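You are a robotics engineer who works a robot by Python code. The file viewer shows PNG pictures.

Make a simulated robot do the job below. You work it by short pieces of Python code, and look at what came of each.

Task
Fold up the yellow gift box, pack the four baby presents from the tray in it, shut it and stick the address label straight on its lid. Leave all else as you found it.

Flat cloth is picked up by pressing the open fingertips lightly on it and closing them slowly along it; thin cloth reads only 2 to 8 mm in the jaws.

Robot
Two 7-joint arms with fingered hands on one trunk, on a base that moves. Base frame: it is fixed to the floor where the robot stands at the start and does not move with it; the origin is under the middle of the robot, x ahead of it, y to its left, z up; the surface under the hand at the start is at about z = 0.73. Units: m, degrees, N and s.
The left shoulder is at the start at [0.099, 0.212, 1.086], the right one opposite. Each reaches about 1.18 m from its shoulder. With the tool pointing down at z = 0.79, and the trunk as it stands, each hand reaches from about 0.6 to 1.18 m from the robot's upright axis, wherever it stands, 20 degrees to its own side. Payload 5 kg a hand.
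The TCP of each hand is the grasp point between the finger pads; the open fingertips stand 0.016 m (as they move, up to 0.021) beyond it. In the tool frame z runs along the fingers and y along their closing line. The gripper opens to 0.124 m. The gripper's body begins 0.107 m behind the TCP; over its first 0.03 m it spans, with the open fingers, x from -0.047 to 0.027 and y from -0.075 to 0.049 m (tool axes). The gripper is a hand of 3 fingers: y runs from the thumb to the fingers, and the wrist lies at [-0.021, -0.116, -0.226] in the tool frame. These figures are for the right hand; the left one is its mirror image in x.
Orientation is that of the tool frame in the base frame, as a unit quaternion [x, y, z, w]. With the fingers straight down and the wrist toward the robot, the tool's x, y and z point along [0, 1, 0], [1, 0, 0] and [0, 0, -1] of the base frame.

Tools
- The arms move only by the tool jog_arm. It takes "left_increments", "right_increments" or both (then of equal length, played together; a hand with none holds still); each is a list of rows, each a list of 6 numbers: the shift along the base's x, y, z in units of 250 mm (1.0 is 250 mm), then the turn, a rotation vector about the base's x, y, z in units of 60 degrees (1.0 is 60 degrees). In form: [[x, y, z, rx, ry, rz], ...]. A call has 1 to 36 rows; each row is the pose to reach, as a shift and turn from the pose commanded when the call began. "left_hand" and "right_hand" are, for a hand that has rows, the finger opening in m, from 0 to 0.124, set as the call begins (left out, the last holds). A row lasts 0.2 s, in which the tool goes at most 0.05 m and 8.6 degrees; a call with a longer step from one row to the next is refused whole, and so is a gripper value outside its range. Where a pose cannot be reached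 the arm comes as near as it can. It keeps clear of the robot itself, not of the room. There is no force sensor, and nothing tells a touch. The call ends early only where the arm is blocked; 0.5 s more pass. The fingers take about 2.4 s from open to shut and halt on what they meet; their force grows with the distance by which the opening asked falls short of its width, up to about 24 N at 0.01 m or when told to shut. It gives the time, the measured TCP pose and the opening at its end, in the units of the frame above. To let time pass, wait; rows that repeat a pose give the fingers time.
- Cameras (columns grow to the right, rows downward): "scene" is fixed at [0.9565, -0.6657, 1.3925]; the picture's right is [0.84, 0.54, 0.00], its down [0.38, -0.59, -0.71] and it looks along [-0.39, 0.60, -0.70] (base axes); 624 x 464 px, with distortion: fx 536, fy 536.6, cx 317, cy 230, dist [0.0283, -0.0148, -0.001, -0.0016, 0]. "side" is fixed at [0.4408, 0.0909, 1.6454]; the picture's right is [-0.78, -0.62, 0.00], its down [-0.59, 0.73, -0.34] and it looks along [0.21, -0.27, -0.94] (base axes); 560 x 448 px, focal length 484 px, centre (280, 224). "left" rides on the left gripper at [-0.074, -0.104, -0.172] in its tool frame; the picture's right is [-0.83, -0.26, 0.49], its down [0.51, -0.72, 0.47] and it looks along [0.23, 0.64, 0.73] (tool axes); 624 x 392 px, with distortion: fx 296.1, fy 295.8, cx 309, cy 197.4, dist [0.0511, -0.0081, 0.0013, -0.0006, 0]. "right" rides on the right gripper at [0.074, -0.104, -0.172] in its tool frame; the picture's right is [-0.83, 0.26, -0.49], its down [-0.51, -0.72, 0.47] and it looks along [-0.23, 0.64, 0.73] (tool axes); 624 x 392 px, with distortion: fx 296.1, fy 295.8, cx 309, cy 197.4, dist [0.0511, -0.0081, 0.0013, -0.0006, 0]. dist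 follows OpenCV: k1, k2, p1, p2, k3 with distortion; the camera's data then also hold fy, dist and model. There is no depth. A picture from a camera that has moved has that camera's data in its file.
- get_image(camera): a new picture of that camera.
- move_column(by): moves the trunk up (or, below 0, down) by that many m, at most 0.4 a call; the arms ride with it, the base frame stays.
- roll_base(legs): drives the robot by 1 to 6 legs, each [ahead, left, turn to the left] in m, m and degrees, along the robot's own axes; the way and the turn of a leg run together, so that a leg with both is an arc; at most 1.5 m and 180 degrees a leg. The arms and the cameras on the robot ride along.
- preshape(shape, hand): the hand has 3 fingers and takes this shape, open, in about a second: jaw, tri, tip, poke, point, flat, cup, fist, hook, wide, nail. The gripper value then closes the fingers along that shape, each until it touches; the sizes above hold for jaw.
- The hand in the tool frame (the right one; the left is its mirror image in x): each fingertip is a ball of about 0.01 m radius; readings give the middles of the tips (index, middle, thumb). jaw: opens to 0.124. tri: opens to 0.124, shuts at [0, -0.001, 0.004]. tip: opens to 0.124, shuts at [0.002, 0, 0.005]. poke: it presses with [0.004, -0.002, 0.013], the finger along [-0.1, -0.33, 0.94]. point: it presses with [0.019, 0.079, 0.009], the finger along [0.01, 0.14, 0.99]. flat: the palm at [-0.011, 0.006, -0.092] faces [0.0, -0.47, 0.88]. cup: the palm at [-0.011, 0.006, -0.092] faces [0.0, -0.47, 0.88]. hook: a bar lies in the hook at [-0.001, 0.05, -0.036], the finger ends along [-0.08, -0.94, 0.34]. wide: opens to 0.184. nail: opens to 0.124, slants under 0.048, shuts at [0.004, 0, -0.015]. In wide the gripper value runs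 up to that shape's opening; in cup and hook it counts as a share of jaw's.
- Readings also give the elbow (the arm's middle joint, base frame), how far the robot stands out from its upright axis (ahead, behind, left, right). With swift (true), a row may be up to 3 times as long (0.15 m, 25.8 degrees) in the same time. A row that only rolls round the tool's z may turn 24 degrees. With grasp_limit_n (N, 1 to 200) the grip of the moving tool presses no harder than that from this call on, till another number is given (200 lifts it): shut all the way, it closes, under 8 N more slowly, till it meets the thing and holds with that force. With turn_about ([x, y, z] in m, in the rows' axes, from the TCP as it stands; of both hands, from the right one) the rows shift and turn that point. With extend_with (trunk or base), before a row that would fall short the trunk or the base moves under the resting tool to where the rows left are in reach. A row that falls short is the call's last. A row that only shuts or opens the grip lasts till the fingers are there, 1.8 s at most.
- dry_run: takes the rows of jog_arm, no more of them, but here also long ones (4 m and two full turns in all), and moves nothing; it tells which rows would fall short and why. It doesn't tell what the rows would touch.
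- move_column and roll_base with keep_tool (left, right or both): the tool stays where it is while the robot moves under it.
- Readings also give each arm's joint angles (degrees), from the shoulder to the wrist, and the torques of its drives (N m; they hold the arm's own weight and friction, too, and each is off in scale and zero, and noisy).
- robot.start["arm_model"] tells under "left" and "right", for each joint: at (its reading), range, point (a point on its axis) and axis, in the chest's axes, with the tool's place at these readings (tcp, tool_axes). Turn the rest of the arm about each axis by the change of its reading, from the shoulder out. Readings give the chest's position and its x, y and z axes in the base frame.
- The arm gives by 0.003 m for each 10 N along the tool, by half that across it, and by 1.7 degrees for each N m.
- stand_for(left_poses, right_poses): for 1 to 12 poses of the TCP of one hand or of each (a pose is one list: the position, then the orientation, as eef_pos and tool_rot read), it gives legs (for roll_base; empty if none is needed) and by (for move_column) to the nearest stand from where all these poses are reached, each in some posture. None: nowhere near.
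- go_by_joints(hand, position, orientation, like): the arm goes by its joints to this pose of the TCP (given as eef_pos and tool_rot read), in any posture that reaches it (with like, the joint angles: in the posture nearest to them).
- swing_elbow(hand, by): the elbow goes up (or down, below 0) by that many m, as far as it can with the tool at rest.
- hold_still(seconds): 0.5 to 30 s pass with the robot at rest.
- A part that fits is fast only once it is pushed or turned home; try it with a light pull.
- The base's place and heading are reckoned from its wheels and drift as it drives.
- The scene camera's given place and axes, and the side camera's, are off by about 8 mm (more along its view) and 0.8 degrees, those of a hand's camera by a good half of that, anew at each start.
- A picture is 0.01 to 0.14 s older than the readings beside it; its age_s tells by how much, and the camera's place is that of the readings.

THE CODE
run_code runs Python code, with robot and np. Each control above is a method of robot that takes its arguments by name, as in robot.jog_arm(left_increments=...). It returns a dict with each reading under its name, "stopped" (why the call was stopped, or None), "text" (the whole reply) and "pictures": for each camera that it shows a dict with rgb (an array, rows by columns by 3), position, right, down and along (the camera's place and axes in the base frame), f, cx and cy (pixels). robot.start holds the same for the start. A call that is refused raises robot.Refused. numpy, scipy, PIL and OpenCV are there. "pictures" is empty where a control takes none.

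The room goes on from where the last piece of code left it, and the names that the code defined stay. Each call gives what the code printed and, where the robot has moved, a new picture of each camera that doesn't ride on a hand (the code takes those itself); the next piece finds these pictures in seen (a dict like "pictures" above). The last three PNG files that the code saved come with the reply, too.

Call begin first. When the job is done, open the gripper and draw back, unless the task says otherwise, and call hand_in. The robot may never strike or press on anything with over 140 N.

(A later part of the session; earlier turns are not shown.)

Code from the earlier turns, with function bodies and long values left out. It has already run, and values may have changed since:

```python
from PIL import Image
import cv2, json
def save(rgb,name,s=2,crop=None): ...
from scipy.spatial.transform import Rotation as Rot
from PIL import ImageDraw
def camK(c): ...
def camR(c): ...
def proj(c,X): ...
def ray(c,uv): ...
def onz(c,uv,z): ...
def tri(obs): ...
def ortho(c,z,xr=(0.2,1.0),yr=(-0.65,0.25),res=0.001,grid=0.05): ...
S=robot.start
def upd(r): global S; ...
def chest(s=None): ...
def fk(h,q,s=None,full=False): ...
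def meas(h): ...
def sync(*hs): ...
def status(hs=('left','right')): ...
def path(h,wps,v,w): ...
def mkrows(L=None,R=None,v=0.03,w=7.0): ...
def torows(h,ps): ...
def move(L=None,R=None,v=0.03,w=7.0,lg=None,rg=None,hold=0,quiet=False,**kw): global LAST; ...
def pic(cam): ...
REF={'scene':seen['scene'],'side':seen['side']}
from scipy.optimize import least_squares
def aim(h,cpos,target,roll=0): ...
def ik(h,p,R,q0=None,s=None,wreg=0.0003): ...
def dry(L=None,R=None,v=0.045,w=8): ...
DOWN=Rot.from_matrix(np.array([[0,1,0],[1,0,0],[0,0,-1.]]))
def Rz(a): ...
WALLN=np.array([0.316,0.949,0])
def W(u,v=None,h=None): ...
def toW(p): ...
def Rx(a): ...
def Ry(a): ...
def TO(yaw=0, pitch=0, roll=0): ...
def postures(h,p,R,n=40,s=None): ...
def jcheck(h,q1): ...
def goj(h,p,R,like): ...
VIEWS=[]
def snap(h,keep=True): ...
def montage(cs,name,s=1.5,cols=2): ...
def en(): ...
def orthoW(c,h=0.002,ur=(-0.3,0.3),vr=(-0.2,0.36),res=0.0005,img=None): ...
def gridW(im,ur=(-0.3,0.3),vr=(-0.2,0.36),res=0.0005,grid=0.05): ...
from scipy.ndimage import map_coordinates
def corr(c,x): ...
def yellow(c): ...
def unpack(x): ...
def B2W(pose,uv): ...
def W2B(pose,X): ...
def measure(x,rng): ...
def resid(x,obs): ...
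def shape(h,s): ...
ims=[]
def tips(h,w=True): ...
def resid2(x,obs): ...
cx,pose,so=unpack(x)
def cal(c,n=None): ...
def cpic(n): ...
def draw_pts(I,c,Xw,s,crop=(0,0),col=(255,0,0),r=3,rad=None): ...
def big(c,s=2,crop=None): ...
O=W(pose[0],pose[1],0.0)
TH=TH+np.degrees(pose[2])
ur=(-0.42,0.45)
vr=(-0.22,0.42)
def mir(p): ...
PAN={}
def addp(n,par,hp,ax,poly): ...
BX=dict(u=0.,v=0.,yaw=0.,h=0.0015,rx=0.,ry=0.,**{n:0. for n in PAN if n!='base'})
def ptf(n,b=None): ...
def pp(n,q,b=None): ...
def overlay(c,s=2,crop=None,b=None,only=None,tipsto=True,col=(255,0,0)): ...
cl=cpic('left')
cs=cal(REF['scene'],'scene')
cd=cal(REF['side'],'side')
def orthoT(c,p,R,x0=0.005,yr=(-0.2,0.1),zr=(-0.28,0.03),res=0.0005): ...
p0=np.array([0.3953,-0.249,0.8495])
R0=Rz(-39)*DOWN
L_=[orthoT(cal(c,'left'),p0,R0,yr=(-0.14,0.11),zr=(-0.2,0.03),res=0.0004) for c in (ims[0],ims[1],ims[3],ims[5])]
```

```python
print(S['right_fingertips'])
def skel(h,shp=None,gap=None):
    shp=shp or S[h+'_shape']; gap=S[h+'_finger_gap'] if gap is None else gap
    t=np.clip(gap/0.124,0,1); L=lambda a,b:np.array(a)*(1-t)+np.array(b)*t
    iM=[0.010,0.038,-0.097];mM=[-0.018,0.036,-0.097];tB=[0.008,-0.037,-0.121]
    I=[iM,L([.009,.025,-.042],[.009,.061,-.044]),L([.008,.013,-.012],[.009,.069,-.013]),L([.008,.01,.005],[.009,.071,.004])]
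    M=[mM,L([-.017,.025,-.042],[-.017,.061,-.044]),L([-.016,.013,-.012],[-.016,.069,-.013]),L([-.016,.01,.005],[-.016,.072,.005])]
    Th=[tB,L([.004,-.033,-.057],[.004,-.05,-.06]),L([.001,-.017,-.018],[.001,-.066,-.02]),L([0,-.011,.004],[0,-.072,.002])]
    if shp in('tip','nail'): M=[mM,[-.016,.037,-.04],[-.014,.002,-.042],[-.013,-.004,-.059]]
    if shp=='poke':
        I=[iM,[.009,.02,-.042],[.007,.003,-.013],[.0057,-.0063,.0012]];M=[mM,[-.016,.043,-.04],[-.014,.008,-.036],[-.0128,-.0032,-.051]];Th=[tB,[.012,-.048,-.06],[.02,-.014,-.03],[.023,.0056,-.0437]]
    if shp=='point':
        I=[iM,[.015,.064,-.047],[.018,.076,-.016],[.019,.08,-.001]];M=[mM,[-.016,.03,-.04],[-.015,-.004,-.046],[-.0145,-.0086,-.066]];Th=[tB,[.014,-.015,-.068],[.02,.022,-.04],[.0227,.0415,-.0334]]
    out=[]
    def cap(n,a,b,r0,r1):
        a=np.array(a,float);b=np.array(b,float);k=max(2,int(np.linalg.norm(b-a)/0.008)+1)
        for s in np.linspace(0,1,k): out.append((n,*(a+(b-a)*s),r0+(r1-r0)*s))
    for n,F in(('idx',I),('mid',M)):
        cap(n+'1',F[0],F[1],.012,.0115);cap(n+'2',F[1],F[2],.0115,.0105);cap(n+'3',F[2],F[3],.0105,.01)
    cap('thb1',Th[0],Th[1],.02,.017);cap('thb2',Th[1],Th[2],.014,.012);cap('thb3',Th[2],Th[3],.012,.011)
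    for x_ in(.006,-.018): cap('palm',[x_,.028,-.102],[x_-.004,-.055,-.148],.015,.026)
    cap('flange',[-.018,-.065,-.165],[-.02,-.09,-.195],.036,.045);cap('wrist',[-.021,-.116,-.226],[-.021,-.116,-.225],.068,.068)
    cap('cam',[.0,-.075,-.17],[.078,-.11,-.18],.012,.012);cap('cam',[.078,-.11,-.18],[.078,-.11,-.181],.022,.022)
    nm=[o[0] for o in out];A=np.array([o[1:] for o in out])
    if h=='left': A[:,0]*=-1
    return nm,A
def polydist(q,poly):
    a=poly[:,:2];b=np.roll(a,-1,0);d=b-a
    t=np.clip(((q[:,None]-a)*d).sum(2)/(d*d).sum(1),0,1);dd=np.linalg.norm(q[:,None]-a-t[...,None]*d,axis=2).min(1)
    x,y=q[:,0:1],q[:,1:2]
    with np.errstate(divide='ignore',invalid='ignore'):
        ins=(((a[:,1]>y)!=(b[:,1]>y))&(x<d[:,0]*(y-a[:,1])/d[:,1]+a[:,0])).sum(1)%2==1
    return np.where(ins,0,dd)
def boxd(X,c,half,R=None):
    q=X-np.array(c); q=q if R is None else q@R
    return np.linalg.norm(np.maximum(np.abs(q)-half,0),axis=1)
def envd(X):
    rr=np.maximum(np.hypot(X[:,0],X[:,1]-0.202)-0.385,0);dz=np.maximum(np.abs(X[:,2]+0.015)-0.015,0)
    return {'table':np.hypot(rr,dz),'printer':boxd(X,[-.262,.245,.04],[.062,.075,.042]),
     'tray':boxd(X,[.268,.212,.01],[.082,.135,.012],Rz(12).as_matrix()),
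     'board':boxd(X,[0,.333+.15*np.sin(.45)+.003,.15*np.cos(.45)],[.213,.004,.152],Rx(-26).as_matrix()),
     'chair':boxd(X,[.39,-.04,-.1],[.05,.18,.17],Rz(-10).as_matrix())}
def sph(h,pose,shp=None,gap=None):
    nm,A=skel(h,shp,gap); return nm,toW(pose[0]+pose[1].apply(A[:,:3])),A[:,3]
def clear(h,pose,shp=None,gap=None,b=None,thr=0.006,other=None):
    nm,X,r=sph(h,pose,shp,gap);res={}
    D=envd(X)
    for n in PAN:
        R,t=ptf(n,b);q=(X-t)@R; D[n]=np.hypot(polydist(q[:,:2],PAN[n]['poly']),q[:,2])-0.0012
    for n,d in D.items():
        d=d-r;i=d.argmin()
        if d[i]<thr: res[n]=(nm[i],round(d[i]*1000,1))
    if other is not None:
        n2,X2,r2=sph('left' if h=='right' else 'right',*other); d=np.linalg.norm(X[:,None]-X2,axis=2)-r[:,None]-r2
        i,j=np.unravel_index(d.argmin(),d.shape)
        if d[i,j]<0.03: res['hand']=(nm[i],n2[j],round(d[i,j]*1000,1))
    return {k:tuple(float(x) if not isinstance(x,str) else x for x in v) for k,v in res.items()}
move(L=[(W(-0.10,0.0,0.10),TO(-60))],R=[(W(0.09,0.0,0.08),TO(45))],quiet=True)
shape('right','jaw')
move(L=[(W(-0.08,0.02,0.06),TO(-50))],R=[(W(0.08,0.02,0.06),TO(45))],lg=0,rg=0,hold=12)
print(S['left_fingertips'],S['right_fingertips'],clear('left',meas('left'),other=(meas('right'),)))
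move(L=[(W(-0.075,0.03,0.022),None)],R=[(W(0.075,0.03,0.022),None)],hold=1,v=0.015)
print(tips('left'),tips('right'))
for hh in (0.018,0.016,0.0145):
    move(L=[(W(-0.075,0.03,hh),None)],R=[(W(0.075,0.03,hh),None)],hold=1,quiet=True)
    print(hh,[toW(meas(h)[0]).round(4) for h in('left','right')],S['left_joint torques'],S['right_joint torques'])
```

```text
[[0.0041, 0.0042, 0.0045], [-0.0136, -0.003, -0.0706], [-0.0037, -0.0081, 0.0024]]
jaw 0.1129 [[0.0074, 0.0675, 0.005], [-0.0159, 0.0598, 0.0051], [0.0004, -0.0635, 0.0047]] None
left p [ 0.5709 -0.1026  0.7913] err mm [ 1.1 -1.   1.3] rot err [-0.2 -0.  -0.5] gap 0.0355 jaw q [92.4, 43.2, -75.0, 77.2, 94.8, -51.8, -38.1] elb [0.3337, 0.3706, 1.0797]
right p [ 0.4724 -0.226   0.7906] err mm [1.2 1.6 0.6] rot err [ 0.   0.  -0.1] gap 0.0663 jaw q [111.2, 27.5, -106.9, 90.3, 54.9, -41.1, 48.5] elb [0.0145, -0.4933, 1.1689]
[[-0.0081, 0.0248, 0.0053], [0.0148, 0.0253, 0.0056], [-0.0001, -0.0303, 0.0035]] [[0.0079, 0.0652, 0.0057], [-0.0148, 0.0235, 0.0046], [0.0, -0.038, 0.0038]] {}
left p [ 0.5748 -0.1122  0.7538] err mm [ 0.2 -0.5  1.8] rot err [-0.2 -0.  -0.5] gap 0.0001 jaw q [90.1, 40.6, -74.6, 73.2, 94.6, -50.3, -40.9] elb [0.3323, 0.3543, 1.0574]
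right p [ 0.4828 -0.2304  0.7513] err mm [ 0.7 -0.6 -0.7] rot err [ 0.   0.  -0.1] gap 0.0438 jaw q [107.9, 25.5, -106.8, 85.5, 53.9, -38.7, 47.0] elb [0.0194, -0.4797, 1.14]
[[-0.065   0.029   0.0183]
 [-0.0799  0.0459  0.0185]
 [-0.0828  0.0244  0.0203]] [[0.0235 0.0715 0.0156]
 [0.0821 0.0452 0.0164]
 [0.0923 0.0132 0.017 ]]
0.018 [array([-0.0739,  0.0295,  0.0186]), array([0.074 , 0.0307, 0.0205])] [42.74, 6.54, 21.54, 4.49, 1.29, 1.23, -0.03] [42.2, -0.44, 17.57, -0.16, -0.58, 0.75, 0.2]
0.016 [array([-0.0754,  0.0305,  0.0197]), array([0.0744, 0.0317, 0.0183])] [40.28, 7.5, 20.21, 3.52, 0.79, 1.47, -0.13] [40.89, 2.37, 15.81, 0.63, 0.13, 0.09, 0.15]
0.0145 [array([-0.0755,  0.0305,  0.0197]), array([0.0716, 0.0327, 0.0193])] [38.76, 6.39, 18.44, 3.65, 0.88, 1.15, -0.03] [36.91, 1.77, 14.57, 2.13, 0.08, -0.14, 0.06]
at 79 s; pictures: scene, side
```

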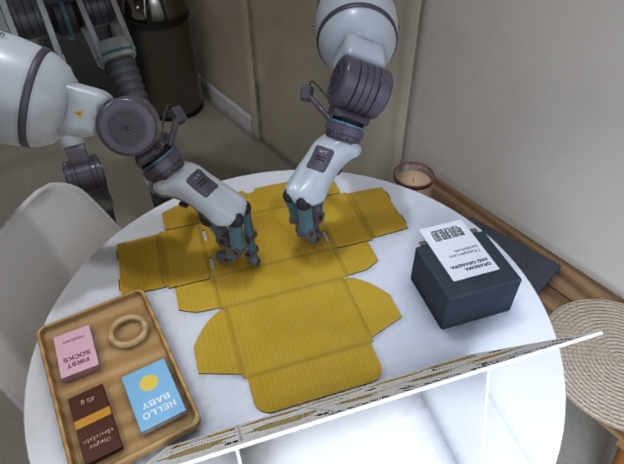

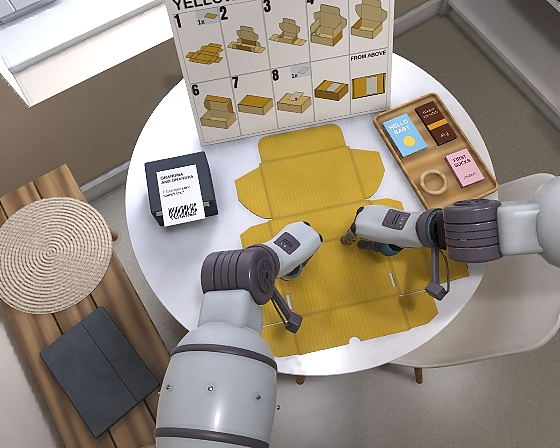

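```python
move(R=[(W(0.085,0.03,0.05),None)],quiet=True)
move(rg=0.124,hold=6,quiet=True);print(S['right_fingertips'])
move(rg=0.0,hold=6,quiet=True);print(S['right_finger_gap'],S['right_fingertips'])
def grip(h,g,tol=0.002,n=6,**kw):
    last=None
    for i in range(n):
        if h=='left': move(lg=g,hold=1,quiet=True,**kw)
        else: move(rg=g,hold=1,quiet=True,**kw)
        cur=S[h+'_finger_gap']
        if abs(cur-g)<tol or (last is not None and abs(cur-last)<0.0006): break
        last=cur
    print(h,'gap',S[h+'_finger_gap'],S[h+'_fingertips'])
grip('right',0)
if S['right_finger_gap']<0.003:
    move(R=[(W(0.075,0.03,0.024),None)],v=0.015,quiet=True)
    move(L=[(W(-0.075,0.03,0.016),None)],R=[(W(0.075,0.03,0.016),None)],hold=1,v=0.005)
    move(L=[(W(-0.075,0.0,0.016),None)],R=[(W(0.075,0.0,0.016),None)],hold=1,v=0.005)
    b=dict(BX,v=-0.03)
    overlay(cpic('scene'),3,(90,130,470,430),b).save('o1.png')
```

```text
[[0.0082, 0.0705, 0.0037], [-0.015, 0.0718, 0.0049], [-0.0002, -0.0718, 0.0017]]
0.0306 [[0.0074, 0.0657, 0.0059], [-0.0153, 0.0048, 0.0039], [0.0, -0.0068, 0.0031]]
right gap 0.0 [[0.0091, 0.0205, 0.0046], [-0.0152, 0.006, 0.0048], [0.0, -0.0075, 0.0033]]
left p [ 0.5754 -0.1121  0.7497] err mm [ 0.8 -0.4  3.7] rot err [-0.3 -0.  -0.5] gap 0.0001 jaw q [89.6, 40.2, -74.4, 72.5, 94.6, -50.1, -41.4] elb [0.3322, 0.3499, 1.0574]
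right p [ 0.4856 -0.2292  0.7492] err mm [3.5 0.6 3.2] rot err [ 0.2 -0.2 -0.1] gap 0.0 jaw q [107.5, 25.4, -106.7, 85.1, 53.6, -38.3, 47.1] elb [0.0212, -0.4752, 1.1406]
left p [ 0.5513 -0.0952  0.7491] err mm [ 0.4 -2.   3.1] rot err [-0.3 -0.1 -0.5] gap 0.0001 jaw q [89.3, 44.1, -75.8, 78.9, 93.5, -48.3, -38.2] elb [0.3238, 0.3814, 1.0628]
right p [ 0.4603 -0.2112  0.7482] err mm [1.8 0.1 2.2] rot err [ 0.2 -0.2 -0.2] gap 0.0 jaw q [107.3, 26.8, -106.7, 90.2, 49.1, -40.7, 52.1] elb [0.0111, -0.4812, 1.1416]
at 99 s; pictures: scene, side, o1.png
```

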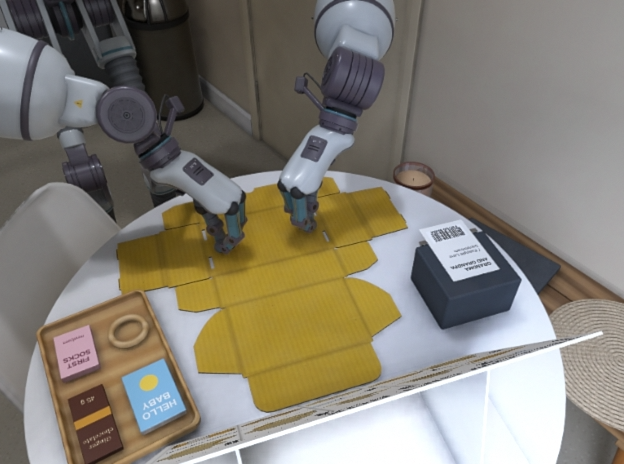

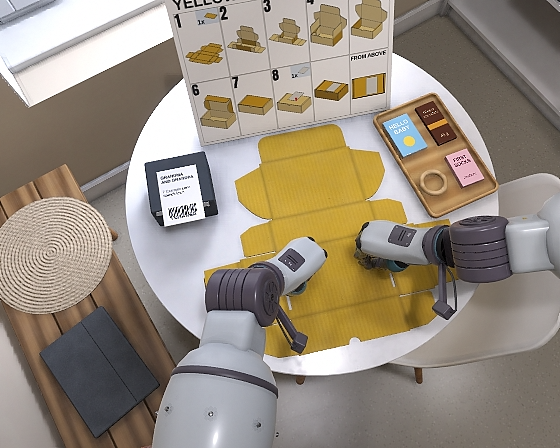

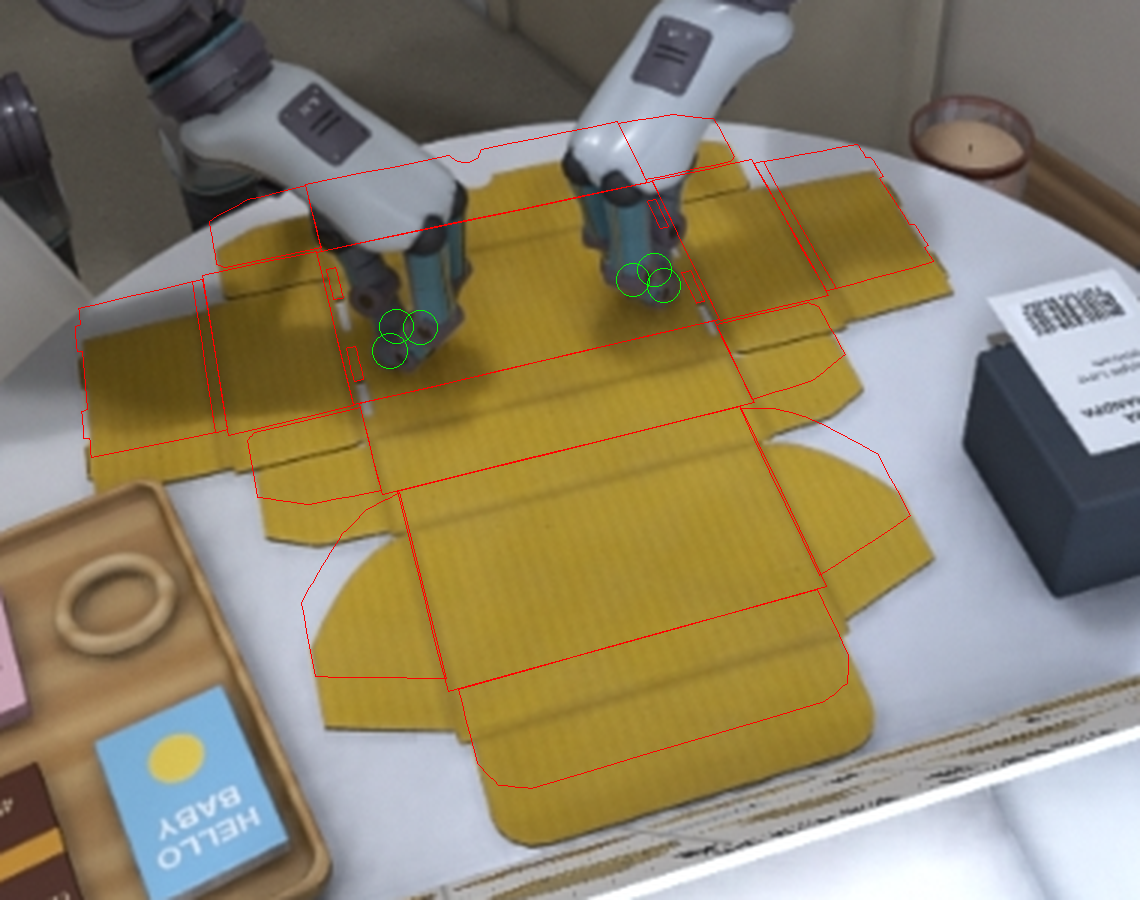

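```python
move(L=[(W(-0.09,0.0,0.07),None)],R=[(W(0.09,0.0,0.07),None)],quiet=True)
move(L=[(W(-0.13,-0.02,0.08),TO(-40))],R=[(W(0.13,-0.02,0.08),TO(30))],quiet=True)
shape('left','point');shape('right','point');upd(robot.hold_still(seconds=1.0))
print(S['left_fingertips'],S['right_fingertips'])
def FT(h,q,R,i=0,off=None):
    o=np.array(S[h+'_fingertips'][i]) if off is None else np.array(off)
    return (W(q)-R.apply(o),R)
RL=TO(-35,12);RR=TO(25,12)
a=FT('left',[-0.07,0.04,0.03],RL);b=FT('right',[0.07,0.04,0.03],RR)
print(clear('left',a,other=(b,),thr=0.05))
move(L=[a],R=[b],hold=1)
for hh in(0.016,0.013,0.011,0.0095):
    move(L=[FT('left',[-0.07,0.04,hh],RL)],R=[FT('right',[0.07,0.04,hh],RR)],hold=1,quiet=True,v=0.007)
    print(hh,tips('left')[0],tips('right')[0],S['left_joint torques'][:3],S['right_joint torques'][:3],S['left_fingertips'][0],S['right_fingertips'][0])
```

```text
point 0.0001 [[-0.0184, 0.082, -0.0022], [0.0135, -0.0079, -0.0678], [-0.0245, 0.0404, -0.0331]] None
point 0.0 [[0.0195, 0.0781, -0.0008], [-0.0141, -0.01, -0.0626], [0.0241, 0.0405, -0.0331]] None
[[-0.0189, 0.0779, -0.0004], [0.0137, -0.0091, -0.0691], [-0.0227, 0.0371, -0.0322]] [[0.0176, 0.0779, -0.0003], [-0.0137, -0.0078, -0.0704], [0.023, 0.0374, -0.0334]]
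{'table': ('idx3', 21.0), 'base': ('idx3', 18.3), 'B': ('idx3', 27.9), 'eBL': ('idx3', 44.1), 'sL': ('idx3', 38.7)}
left p [ 0.5759 -0.0434  0.7458] err mm [0.7 0.1 2.4] rot err [-0.  -0.3  0.2] gap 0.0001 point q [82.0, 52.9, -72.3, 85.2, 92.4, -30.6, -29.7] elb [0.2919, 0.46, 1.0551]
right p [ 0.4164 -0.2309  0.7455] err mm [1.5 1.1 2. ] rot err [ 0.   0.1 -0.1] gap 0.1191 point q [99.9, 32.8, -103.6, 103.4, 16.7, -57.6, 86.5] elb [-0.0393, -0.5098, 1.0927]
0.016 [-0.0696  0.0416  0.0177] [0.0679 0.0401 0.0173] [35.54, 10.54, 23.49] [38.54, 2.11, 18.64] [-0.0189, 0.0779, -0.0004] [0.0187, 0.0784, 0.0002]
0.013 [-0.0687  0.041   0.0142] [0.0672 0.0395 0.0139] [35.7, 10.77, 22.58] [38.08, 1.56, 18.35] [-0.0189, 0.0779, -0.0004] [0.0187, 0.0784, 0.0002]
0.011 [-0.0689  0.0417  0.0135] [0.0681 0.0401 0.0118] [34.87, 11.08, 22.54] [37.56, 2.69, 18.22] [-0.0189, 0.0779, -0.0004] [0.0187, 0.0784, 0.0002]
0.0095 [-0.0693  0.0417  0.0114] [0.0694 0.0401 0.0112] [34.27, 11.51, 21.54] [37.04, 1.41, 18.09] [-0.0189, 0.0779, -0.0004] [0.0187, 0.0784, 0.0002]
at 112 s; pictures: scene, side
```

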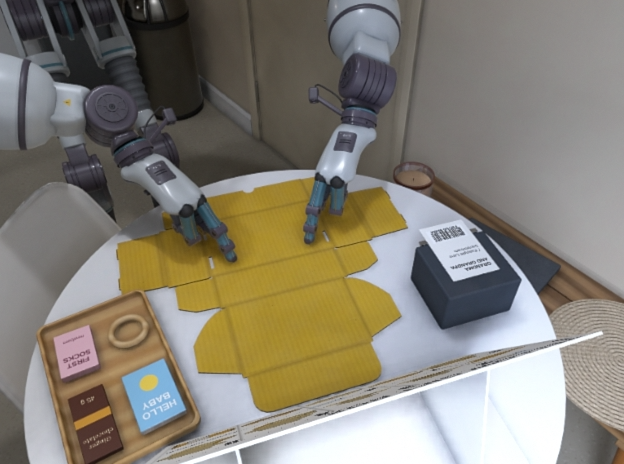

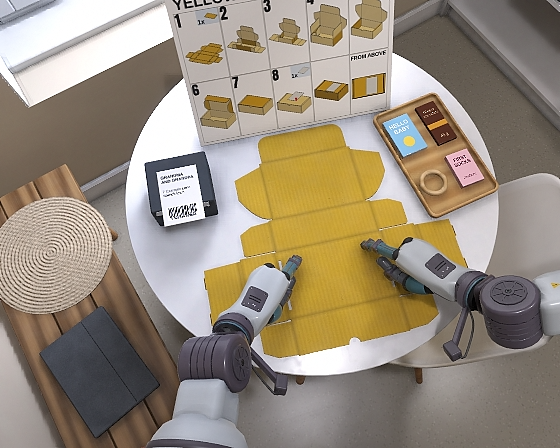

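```python
OFF={'left':np.array([-0.0189,0.0779,-0.0004]),'right':np.array([0.0187,0.0784,0.0002])}
def F(h,q,R): return FT(h,q,R,off=OFF[h])
move(L=[F('left',[-0.07,0.04,0.007],RL)],R=[F('right',[0.07,0.04,0.007],RR)],hold=1,quiet=True,v=0.007)
print(tips('left')[0],tips('right')[0],S['left_joint torques'][:3],S['right_joint torques'][:3],S['left_fingertips'][0],S['right_fingertips'][0])
move(L=[F('left',[-0.07,0.01,0.007],RL)],R=[F('right',[0.07,0.01,0.007],RR)],hold=1,quiet=True,v=0.005)
print(tips('left')[0],tips('right')[0],S['left_joint torques'][:3],S['right_joint torques'][:3],S['left_fingertips'][0],S['right_fingertips'][0])
overlay(cpic('scene'),3,(90,130,470,430),dict(BX,v=-0.03)).save('o1.png')
```

```text
[-0.0691  0.0404  0.0103] [0.0693 0.0395 0.0115] [32.55, 11.39, 20.55] [35.76, 1.91, 17.37] [-0.0189, 0.0779, -0.0004] [0.0187, 0.0784, 0.0002]
[-0.0692  0.0113  0.0119] [0.0697 0.0116 0.0095] [29.43, 12.03, 19.27] [32.83, 2.57, 13.8] [-0.0189, 0.0779, -0.0004] [0.0187, 0.0784, 0.0002]
at 115 s; pictures: scene, side, o1.png
```

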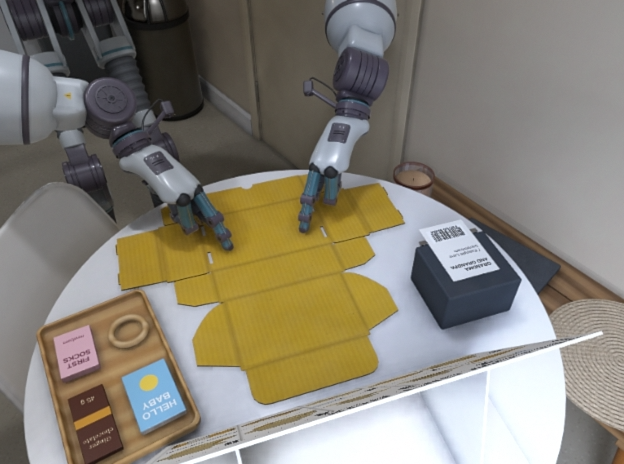

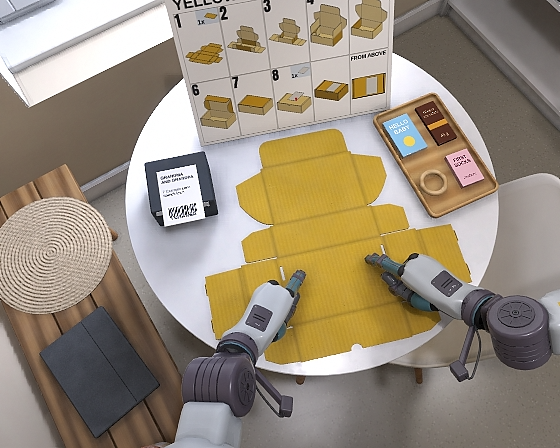

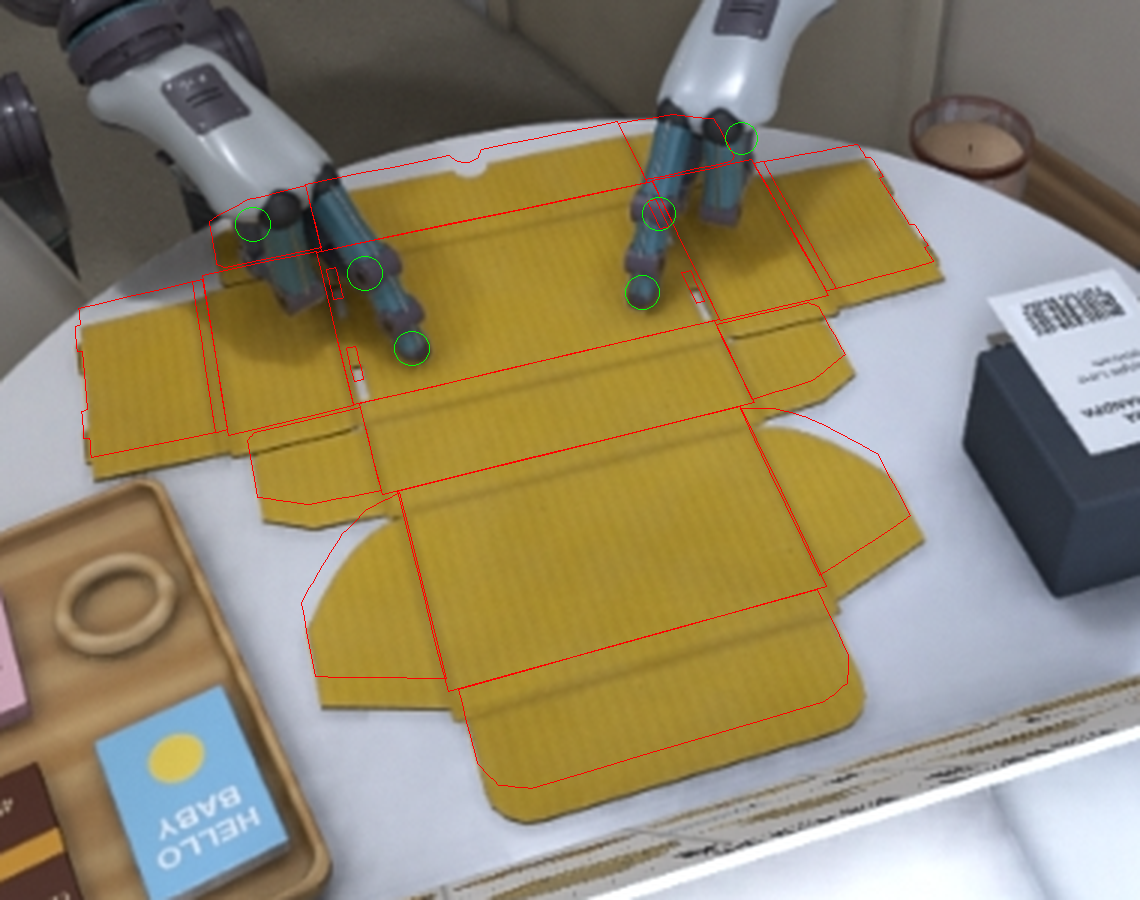

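```python
def edge_samples(only=None,step=0.008):
    out=[]
    for n,p in PAN.items():
        if only and n not in only: continue
        poly=p['poly'];area=np.sum(poly[:,0]*np.roll(poly[:,1],-1)-poly[:,1]*np.roll(poly[:,0],-1))
        for a,b in zip(poly,np.roll(poly,-1,0)):
            L=np.linalg.norm(b-a)
            if L<0.012: continue
            d=(b-a)/L;nn=np.array([d[1],-d[0],0])*np.sign(area)
            for t in np.linspace(0.15,0.85,max(2,int(L/step))): out.append((n,a+(b-a)*t,d,nn))
    return out
def fit(keys,cams,b=None,rngs=(8,5,3),only=None,verbose=True,prior=1.0):
    b=dict(b or BX);ES=edge_samples(only);pn=np.array([e[0] for e in ES]);Q=np.array([e[1] for e in ES]);Dq=np.array([e[2] for e in ES]);Nq=np.array([e[3] for e in ES])
    sc=np.array([0.001 if k in('u','v','h') else 1.0 for k in keys]);x0=np.array([b[k] for k in keys])
    def pts(bb,A):
        X=np.zeros_like(A)
        for n in set(pn): m=pn==n;X[m]=pp(n,A[m],bb)
        return X
    YM=[yellow(c) for c in cams]
    HS=[sph(h,meas(h)) for h in('left','right')];HX=W(np.vstack([s[1] for s in HS]));HR=np.concatenate([s[2] for s in HS])
    for rng in rngs:
        X=W(pts(b,Q));X2=W(pts(b,Q+Dq*0.002));X3=W(pts(b,Q+Nq*0.002));obs=[]
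        for c,(Y,M) in zip(cams,YM):
            uv=proj(c,X);t=proj(c,X2)-uv;o=proj(c,X3)-uv;n=np.c_[t[:,1],-t[:,0]];n/=np.linalg.norm(n,axis=1,keepdims=True)+1e-9
            sg=(n*o).sum(1);n*=np.sign(sg)[:,None]
            D=X-c['position'];Ln=np.linalg.norm(D,axis=1);D/=Ln[:,None];E=HX-c['position'];tt=D@E.T
            dd=np.sqrt(np.maximum((E*E).sum(1)[None]-tt*tt,0));occ=((dd<HR+0.006)&(tt>0.03)&(tt<Ln[:,None]+0.02)).any(1)
            ds=np.arange(-rng,rng+0.01,0.25);ob=[]
            for k in np.where(~occ&(np.abs(sg)>0.15))[0]:
                q=uv[k]+n[k]*ds[:,None]
                if q.min()<1 or q[:,0].max()>Y.shape[1]-2 or q[:,1].max()>Y.shape[0]-2: continue
                y=map_coordinates(Y,q.T[::-1],order=1)
                if y[:3].min()<38 or y[-1]>17 or map_coordinates(M,q[-1:].T[::-1],order=1)[0]<60: continue
                j=np.where(y>=17)[0][-1]; i0=max(0,j-12);th=(y[i0:j+1].max()+y[-3:].mean())/2
                j=np.where(y>=th)[0][-1]
                if j>=len(y)-1: continue
                f=(y[j]-th)/(y[j]-y[j+1]);ob.append((k,*(q[j]*(1-f)+q[j+1]*f),*n[k]))
            obs.append(np.array(ob).reshape(-1,5))
        def res(z):
            bb=dict(b,**dict(zip(keys,x0+z*sc)));X=W(pts(bb,Q))
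            return np.concatenate([((proj(c,X[ob[:,0].astype(int)])-ob[:,1:3])*ob[:,3:]).sum(1) for c,ob in zip(cams,obs) if len(ob)]+[z*0.02*prior])
        o=least_squares(res,(np.array([b[k] for k in keys])-x0)/sc,loss='cauchy',f_scale=max(0.7,rng/4))
        b.update(zip(keys,[float(a) for a in x0+o.x*sc]))
    if verbose: print({k:round(b[k],4 if k in('u','v','h') else 1) for k in keys},[len(x) for x in obs],'med',round(float(np.median(np.abs(o.fun))),2))
    return b
def fixed(): return [cpic('scene'),cpic('side')]
BX=fit(['u','v','yaw'],fixed(),dict(BX,v=-0.013))
move(L=[F('left',[-0.07,-0.04,0.007],RL)],R=[F('right',[0.07,-0.04,0.007],RR)],hold=1,quiet=True,v=0.005)
print(tips('left')[0],tips('right')[0])
cs=fixed();BX=fit(['u','v','yaw'],cs,dict(BX,v=BX['v']-0.035),rngs=(14,8,4,3))
overlay(cs[0],3,(90,130,470,430)).save('o1.png')
```

```text
{'u': 0.0001, 'v': -0.0126, 'yaw': 0.1} [184, 178] med 0.27
[-0.0692 -0.0387  0.0117] [ 0.0693 -0.0384  0.0108]
{'u': 0.0005, 'v': -0.0305, 'yaw': -0.4} [189, 180] med 0.28
at 117 s; pictures: scene, side, o1.png
```

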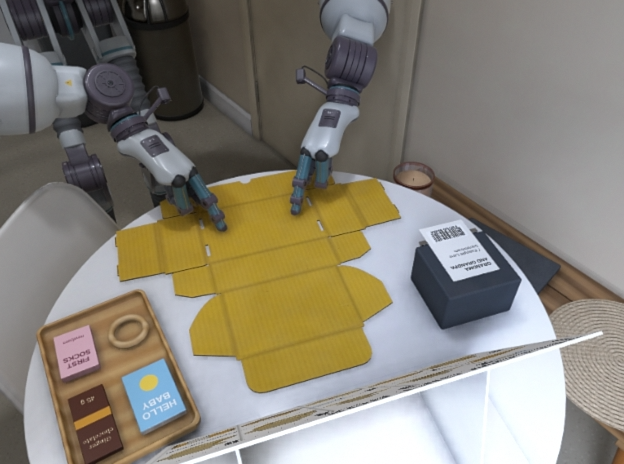

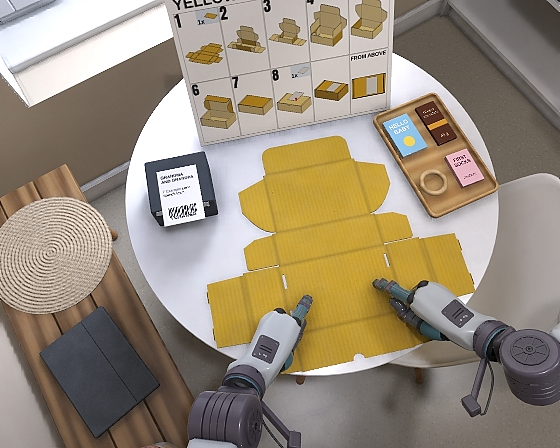

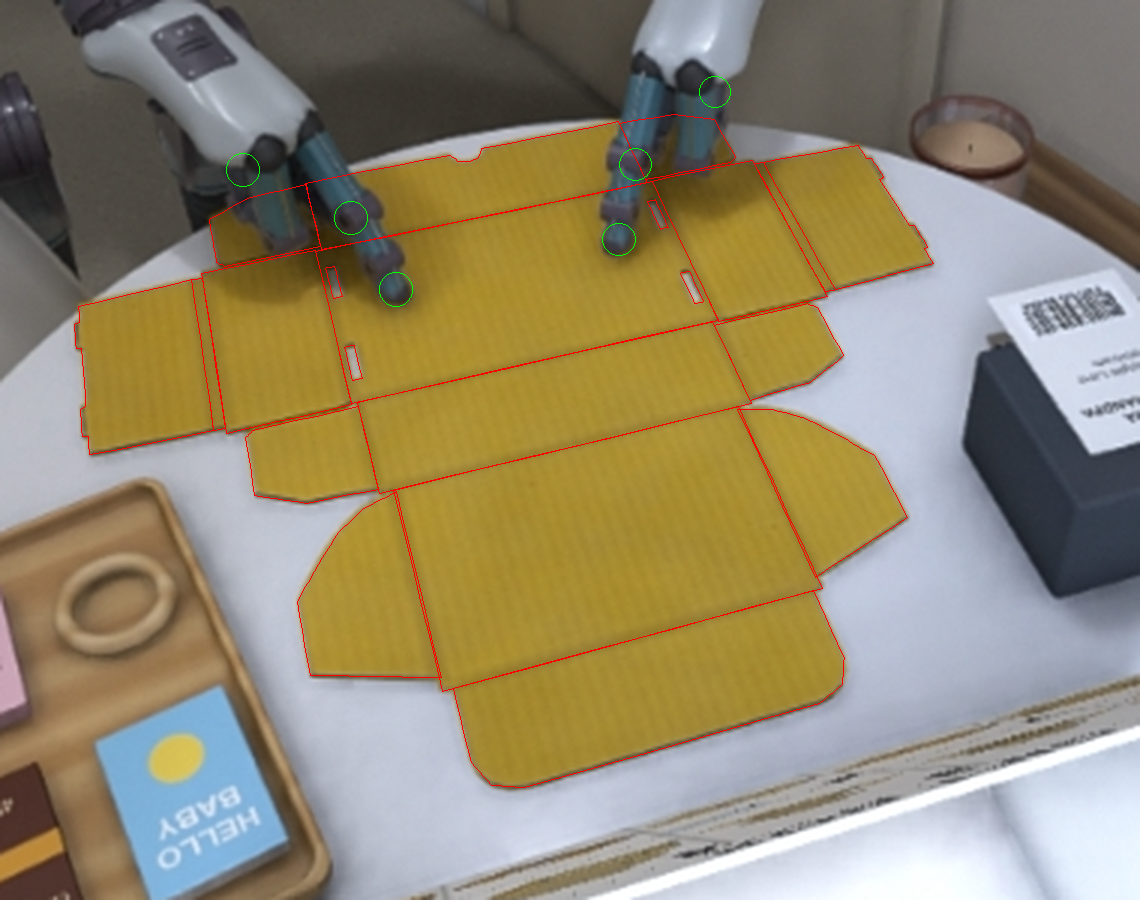

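```python
def stroke(v0,v1,ul=-0.07,ur=0.07):
    move(L=[F('left',tips('left')[0]*[1,1,0]+[0,0,0.025],RL),F('left',[ul,v0,0.02],RL)],R=[F('right',tips('right')[0]*[1,1,0]+[0,0,0.025],RR),F('right',[ur,v0,0.02],RR)],quiet=True,v=0.02)
    move(L=[F('left',[ul,v0,0.007],RL)],R=[F('right',[ur,v0,0.007],RR)],hold=1,quiet=True,v=0.007)
    move(L=[F('left',[ul,v1,0.007],RL)],R=[F('right',[ur,v1,0.007],RR)],hold=1,quiet=True,v=0.005)
stroke(0.02,-0.045)
cs=fixed();BX=fit(['u','v','yaw'],cs,dict(BX,v=BX['v']-0.025),rngs=(14,8,4,3))
d=(BX['v']+0.076)/0.38; print(d)
if d>0.005:
    stroke(0.0,-min(d,0.07))
    cs=fixed();BX=fit(['u','v','yaw'],cs,dict(BX,v=-0.075),rngs=(14,8,4,3))
overlay(cs[0],3,(90,130,470,430)).save('o1.png')
```

```text
{'u': 0.001, 'v': -0.0561, 'yaw': -0.5} [163, 169] med 0.24
0.05228450258756171
{'u': 0.001, 'v': -0.0755, 'yaw': -0.7} [158, 168] med 0.23
at 127 s; pictures: scene, side, o1.png
```

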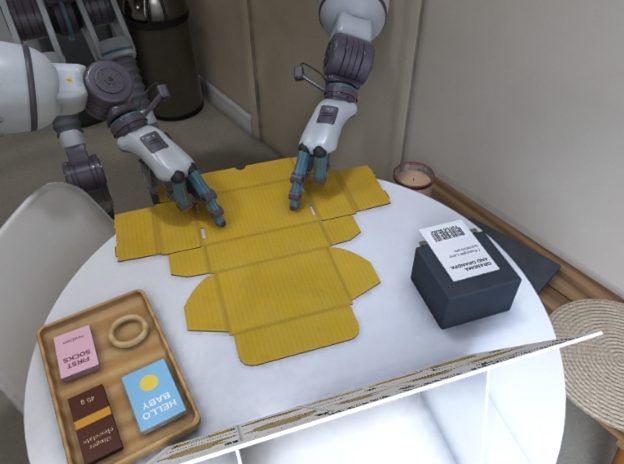

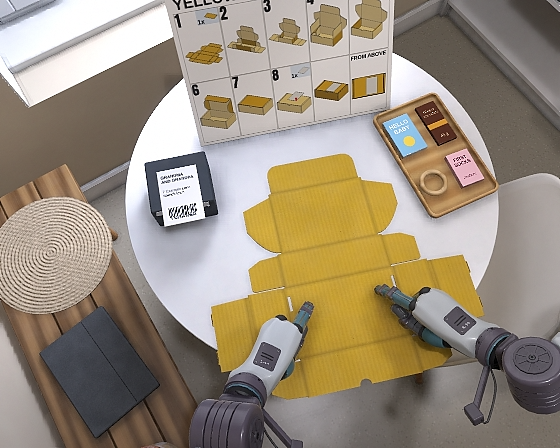

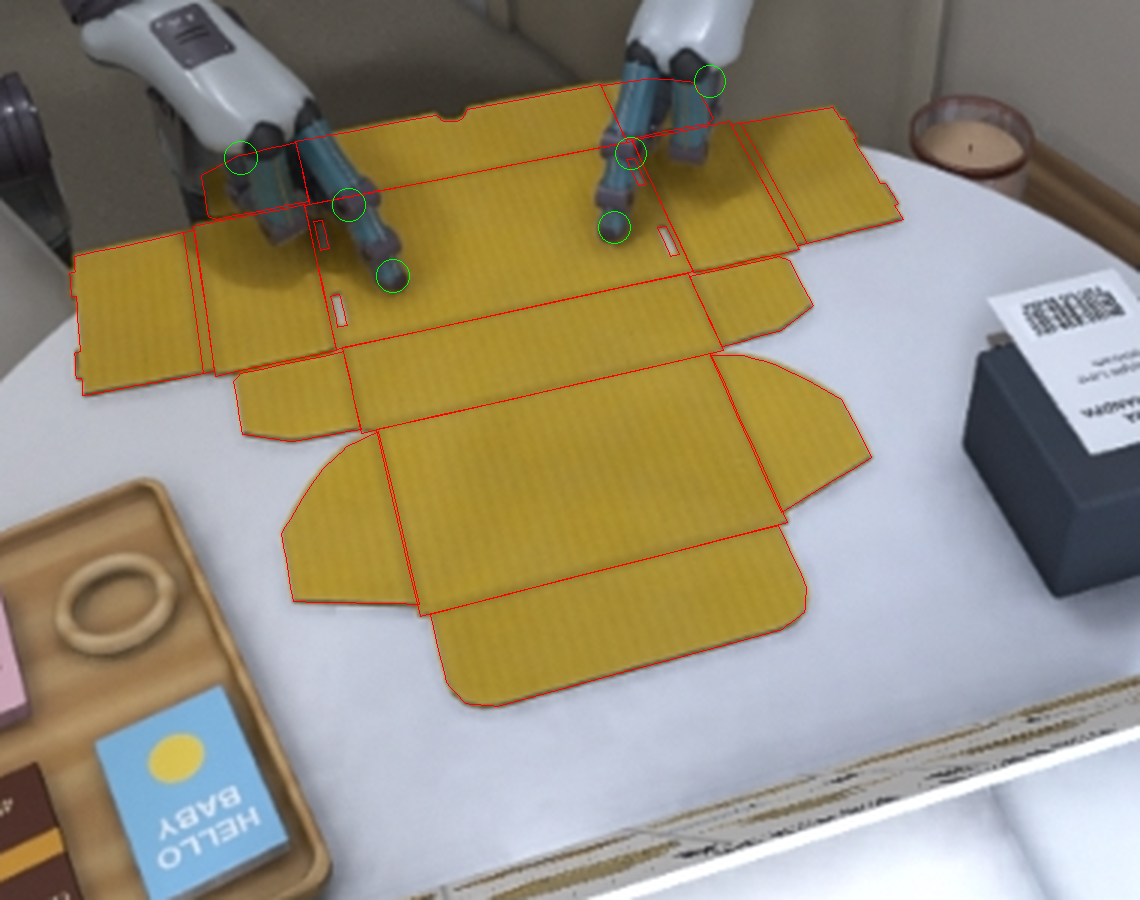

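```python
def ikpath(h,wps,show=True):
    q=np.array(S[h+'_joint angles']);out=[]
    for p,R in wps:
        q,e,a=ik(h,p,R,q);el=fk(h,q,full=True)[2][3]
        if show: print('  ',np.round(q),round(e*1000,1),round(a,1),toW(el).round(2),round(el@WALLN,2))
        out.append(q)
    return out
RH=TO(-80,8)
hold_pose=F('left',[-0.025,-0.062,0.007],RH)
def frontlift(th,u=0.055,rho=0.05):
    b=dict(BX,F=th);q=pp('F',[u,-0.0672-rho,-0.0115],b)
    pit=np.interp(th,[-20,0,30,60,90,135],[65,65,55,35,20,10])
    return F('right',q,TO(10,pit)),b
wps=[]
for th in(-15,0,15,30,45,60,75,90,105,120,135):
    ps,b=frontlift(th);wps.append(ps)
    print(th,toW(ps[0]).round(3),clear('right',ps,b=dict(b,F=max(th,0)),other=(hold_pose,)),clear('left',hold_pose,b=b))
ikpath('right',wps);ikpath('left',[hold_pose]);
```

```text
-15 [ 0.079 -0.218 -0.094] {'table': ('idx3', -0.1)} {'table': ('idx3', -2.1), 'base': ('idx3', -4.8)}
0 [ 0.079 -0.223 -0.081] {'table': ('idx3', 4.5), 'F': ('idx2', -4.9)} {'table': ('idx3', -2.1), 'base': ('idx3', -4.8)}
15 [ 0.08  -0.23  -0.064] {'F': ('idx2', -2.2)} {'table': ('idx3', -2.1), 'base': ('idx3', -4.8)}
30 [ 0.081 -0.234 -0.048] {'F': ('idx3', -1.4)} {'table': ('idx3', -2.1), 'base': ('idx3', -4.8)}
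45 [ 0.083 -0.238 -0.027] {'F': ('idx3', -1.3)} {'table': ('idx3', -2.1), 'base': ('idx3', -4.8)}
60 [ 0.084 -0.238 -0.006] {'F': ('idx3', -1.1)} {'table': ('idx3', -2.1), 'base': ('idx3', -4.8)}
75 [ 0.085 -0.233  0.011] {'F': ('idx3', -0.9)} {'table': ('idx3', -2.1), 'base': ('idx3', -4.8)}
90 [ 0.086 -0.224  0.025] {'F': ('idx3', -0.7)} {'table': ('idx3', -2.1), 'base': ('idx3', -4.8)}
105 [ 0.087 -0.212  0.03 ] {'F': ('idx3', -0.4)} {'table': ('idx3', -2.1), 'base': ('idx3', -4.8)}
120 [ 0.087 -0.2    0.033] {'F': ('idx3', 0.0)} {'table': ('idx3', -2.1), 'base': ('idx3', -4.8)}
135 [ 0.087 -0.189  0.032] {'F': ('idx3', 0.4)} {'table': ('idx3', -2.1), 'base': ('idx3', -4.8), 'F': ('thb2', 5.5)}
   [  74.   11. -124.   88.  -53. -112.  120.] 0.0 0.0 [ 0.47 -0.31  0.16] -0.32
   [  75.   12. -124.   91.  -53. -113.  119.] 0.0 0.0 [ 0.47 -0.31  0.16] -0.33
   [  76.   13. -123.   97.  -49. -112.  116.] 0.0 0.0 [ 0.48 -0.3   0.17] -0.34
   [  78.   15. -121.  103.  -45. -111.  113.] 0.0 0.0 [ 0.49 -0.29  0.18] -0.35
   [  80.   18. -117.  111.  -36. -108.  110.] 0.0 0.0 [ 0.51 -0.27  0.2 ] -0.38
   [  81.   20. -111.  117.  -25. -105.  106.] 0.0 0.0 [ 0.53 -0.26  0.22] -0.4
   [  83.   22. -107.  120.  -15. -103.  104.] 0.0 0.0 [ 0.54 -0.25  0.23] -0.41
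   [  85.   23. -102.  122.   -5. -100.  101.] 0.0 0.0 [ 0.55 -0.25  0.25] -0.42
   [ 86.  24. -99. 122.   0. -98.  99.] 0.0 0.0 [ 0.56 -0.24  0.25] -0.43
   [ 86.  25. -97. 121.   5. -96.  98.] 0.0 0.0 [ 0.56 -0.24  0.26] -0.43
   [ 87.  26. -95. 119.  10. -94.  96.] 0.0 0.0 [ 0.57 -0.24  0.27] -0.44
   [ 81.  44. -65.  70. 112. -68. -82.] 0.0 0.0 [-0.3  -0.49  0.29] 0.47
at 127 s; pictures: none, as the robot has not moved
```

```python
def armclear(h,q=None,thr=0.06):
    q=S[h+'_joint angles'] if q is None else q
    pts=fk(h,q,full=True)[2];el=pts[3];wr=pts[5];t=np.linspace(0,1,12)[:,None]
    X=toW(np.vstack([el+(wr-el)*t,pts[1]+(el-pts[1])*t]));r=np.r_[np.interp(t[:,0],[0,0.3,0.7,1],[.095,.09,.085,.06]),np.full(12,0.095)]
    out={k:round(float((d-r).min()),3) for k,d in envd(X).items() if (d-r).min()<thr}
    if el@WALLN>0.56: out['wall']=round(float(0.73-0.095-el@WALLN),3)
    return out
def frontlift(th,u=0.045,rho=0.05):
    b=dict(BX,F=th);q=pp('F',[u,-0.0672-rho,-0.0115],b)
    pit=np.interp(th,[-20,0,30,60,90,135],[60,60,52,35,20,10]);yaw=np.interp(th,[0,90,135],[25,20,15])
    return F('right',q,TO(yaw,pit)),b
wps=[frontlift(th)[0] for th in (0,30,60,90,135)]
for q in ikpath('right',wps): print(armclear('right',q,0.2))
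move(L=[F('left',tips('left')[0]+[0,0,0.03],RL),F('left',[-0.04,-0.06,0.04],RH)],R=[F('right',tips('right')[0]+[0,0,0.04],RR),F('right',[0.09,-0.16,0.07],TO(25,15))],quiet=True)
move(L=[F('left',[-0.025,-0.062,0.02],RH)],R=[F('right',[0.07,-0.25,0.05],TO(25,35))],quiet=True)
move(L=[hold_pose],v=0.006,hold=1)
print(tips('left')[0],armclear('left'),armclear('right',thr=0.2))
move(R=[F('right',[0.06,-0.25,0.0],TO(25,55))]);print(armclear('right',thr=0.2))
```

```text
[  78.   20. -124.   98.  -58.  -96.  121.] 0.0 0.0 [ 0.54 -0.29  0.19] -0.39
   [  80.   22. -121.  108.  -49.  -96.  114.] 0.0 0.0 [ 0.55 -0.27  0.21] -0.41
   [  85.   25. -115.  120.  -27.  -92.  106.] 0.0 0.0 [ 0.57 -0.25  0.25] -0.44
   [  90.   27. -107.  124.   -4.  -89.  100.] 0.0 0.0 [ 0.58 -0.23  0.29] -0.45
   [  92.   26. -100.  119.   12.  -88.   97.] 0.0 0.0 [ 0.57 -0.22  0.3 ] -0.45
{'chair': 0.03}
{'chair': 0.04}
{'chair': 0.069}
{'chair': 0.103}
{'chair': 0.118}
left p [ 0.5246 -0.0354  0.7285] err mm [ 0.4 -0.2  2.7] rot err [-0.3 -0.3 -0. ] gap 0.0003 point q [83.2, 44.2, -68.0, 70.3, 114.1, -66.4, -82.6] elb [0.3114, 0.3918, 1.0352]
[-0.0255 -0.0615  0.0097] {} {'chair': 0.092}
right p [ 0.2259 -0.0529  0.6654] err mm [ 3.2  0.6 -0.5] rot err [ 0.3 -0.1  0. ] gap 0.0 point q [71.6, 24.1, -119.2, 107.1, -60.5, -95.0, 112.1] elb [-0.1023, -0.4076, 0.8957]
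{'chair': 0.074}
at 133 s; pictures: scene, side
```

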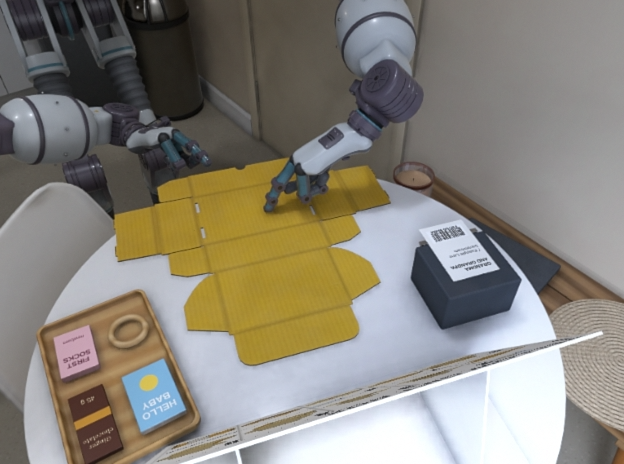

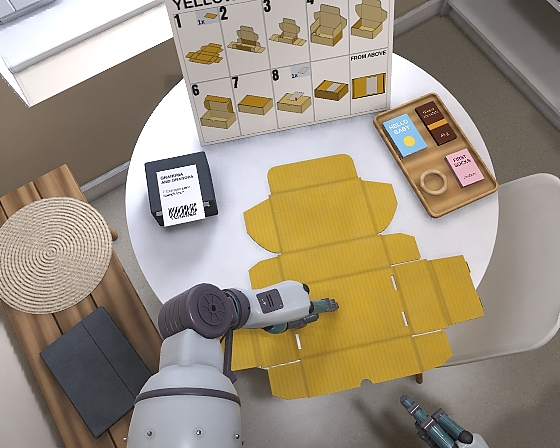

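```python
upd(robot.swing_elbow(hand='right',by=0.06)); print(armclear('right',thr=0.2))
move(R=[F('right',[0.055,-0.24,-0.026],TO(25,60)),F('right',[0.045,-0.196,-0.026],TO(25,60))],v=0.015,quiet=True)
print(tips('right')[0],armclear('right',thr=0.2))
move(R=[frontlift(th)[0] for th in(0,10,20,30,40,50,60)],v=0.008,w=4,hold=1)
cs=fixed();BX=fit(['u','v','yaw','F'],cs,dict(BX,F=60),rngs=(8,4,3))
overlay(cs[0],3,(90,100,470,400)).save('o1.png');overlay(cpic('right'),2).save('o2.png')
```

```text
{'chair': 0.038}
[ 0.0455 -0.1951 -0.0258] {'chair': 0.029}
right p [ 0.2719 -0.0771  0.7241] err mm [ 2.2  0.5 -0.1] rot err [ 0.1 -0.  -0. ] gap 0.0 point q [81.2, 26.8, -110.5, 119.4, -29.4, -90.0, 102.5] elb [-0.0656, -0.4473, 0.9577]
{'u': 0.0029, 'v': -0.0741, 'yaw': 0.4, 'F': 46.7} [128, 148] med 0.25
at 141 s; pictures: scene, side, o1.png, o2.png
```

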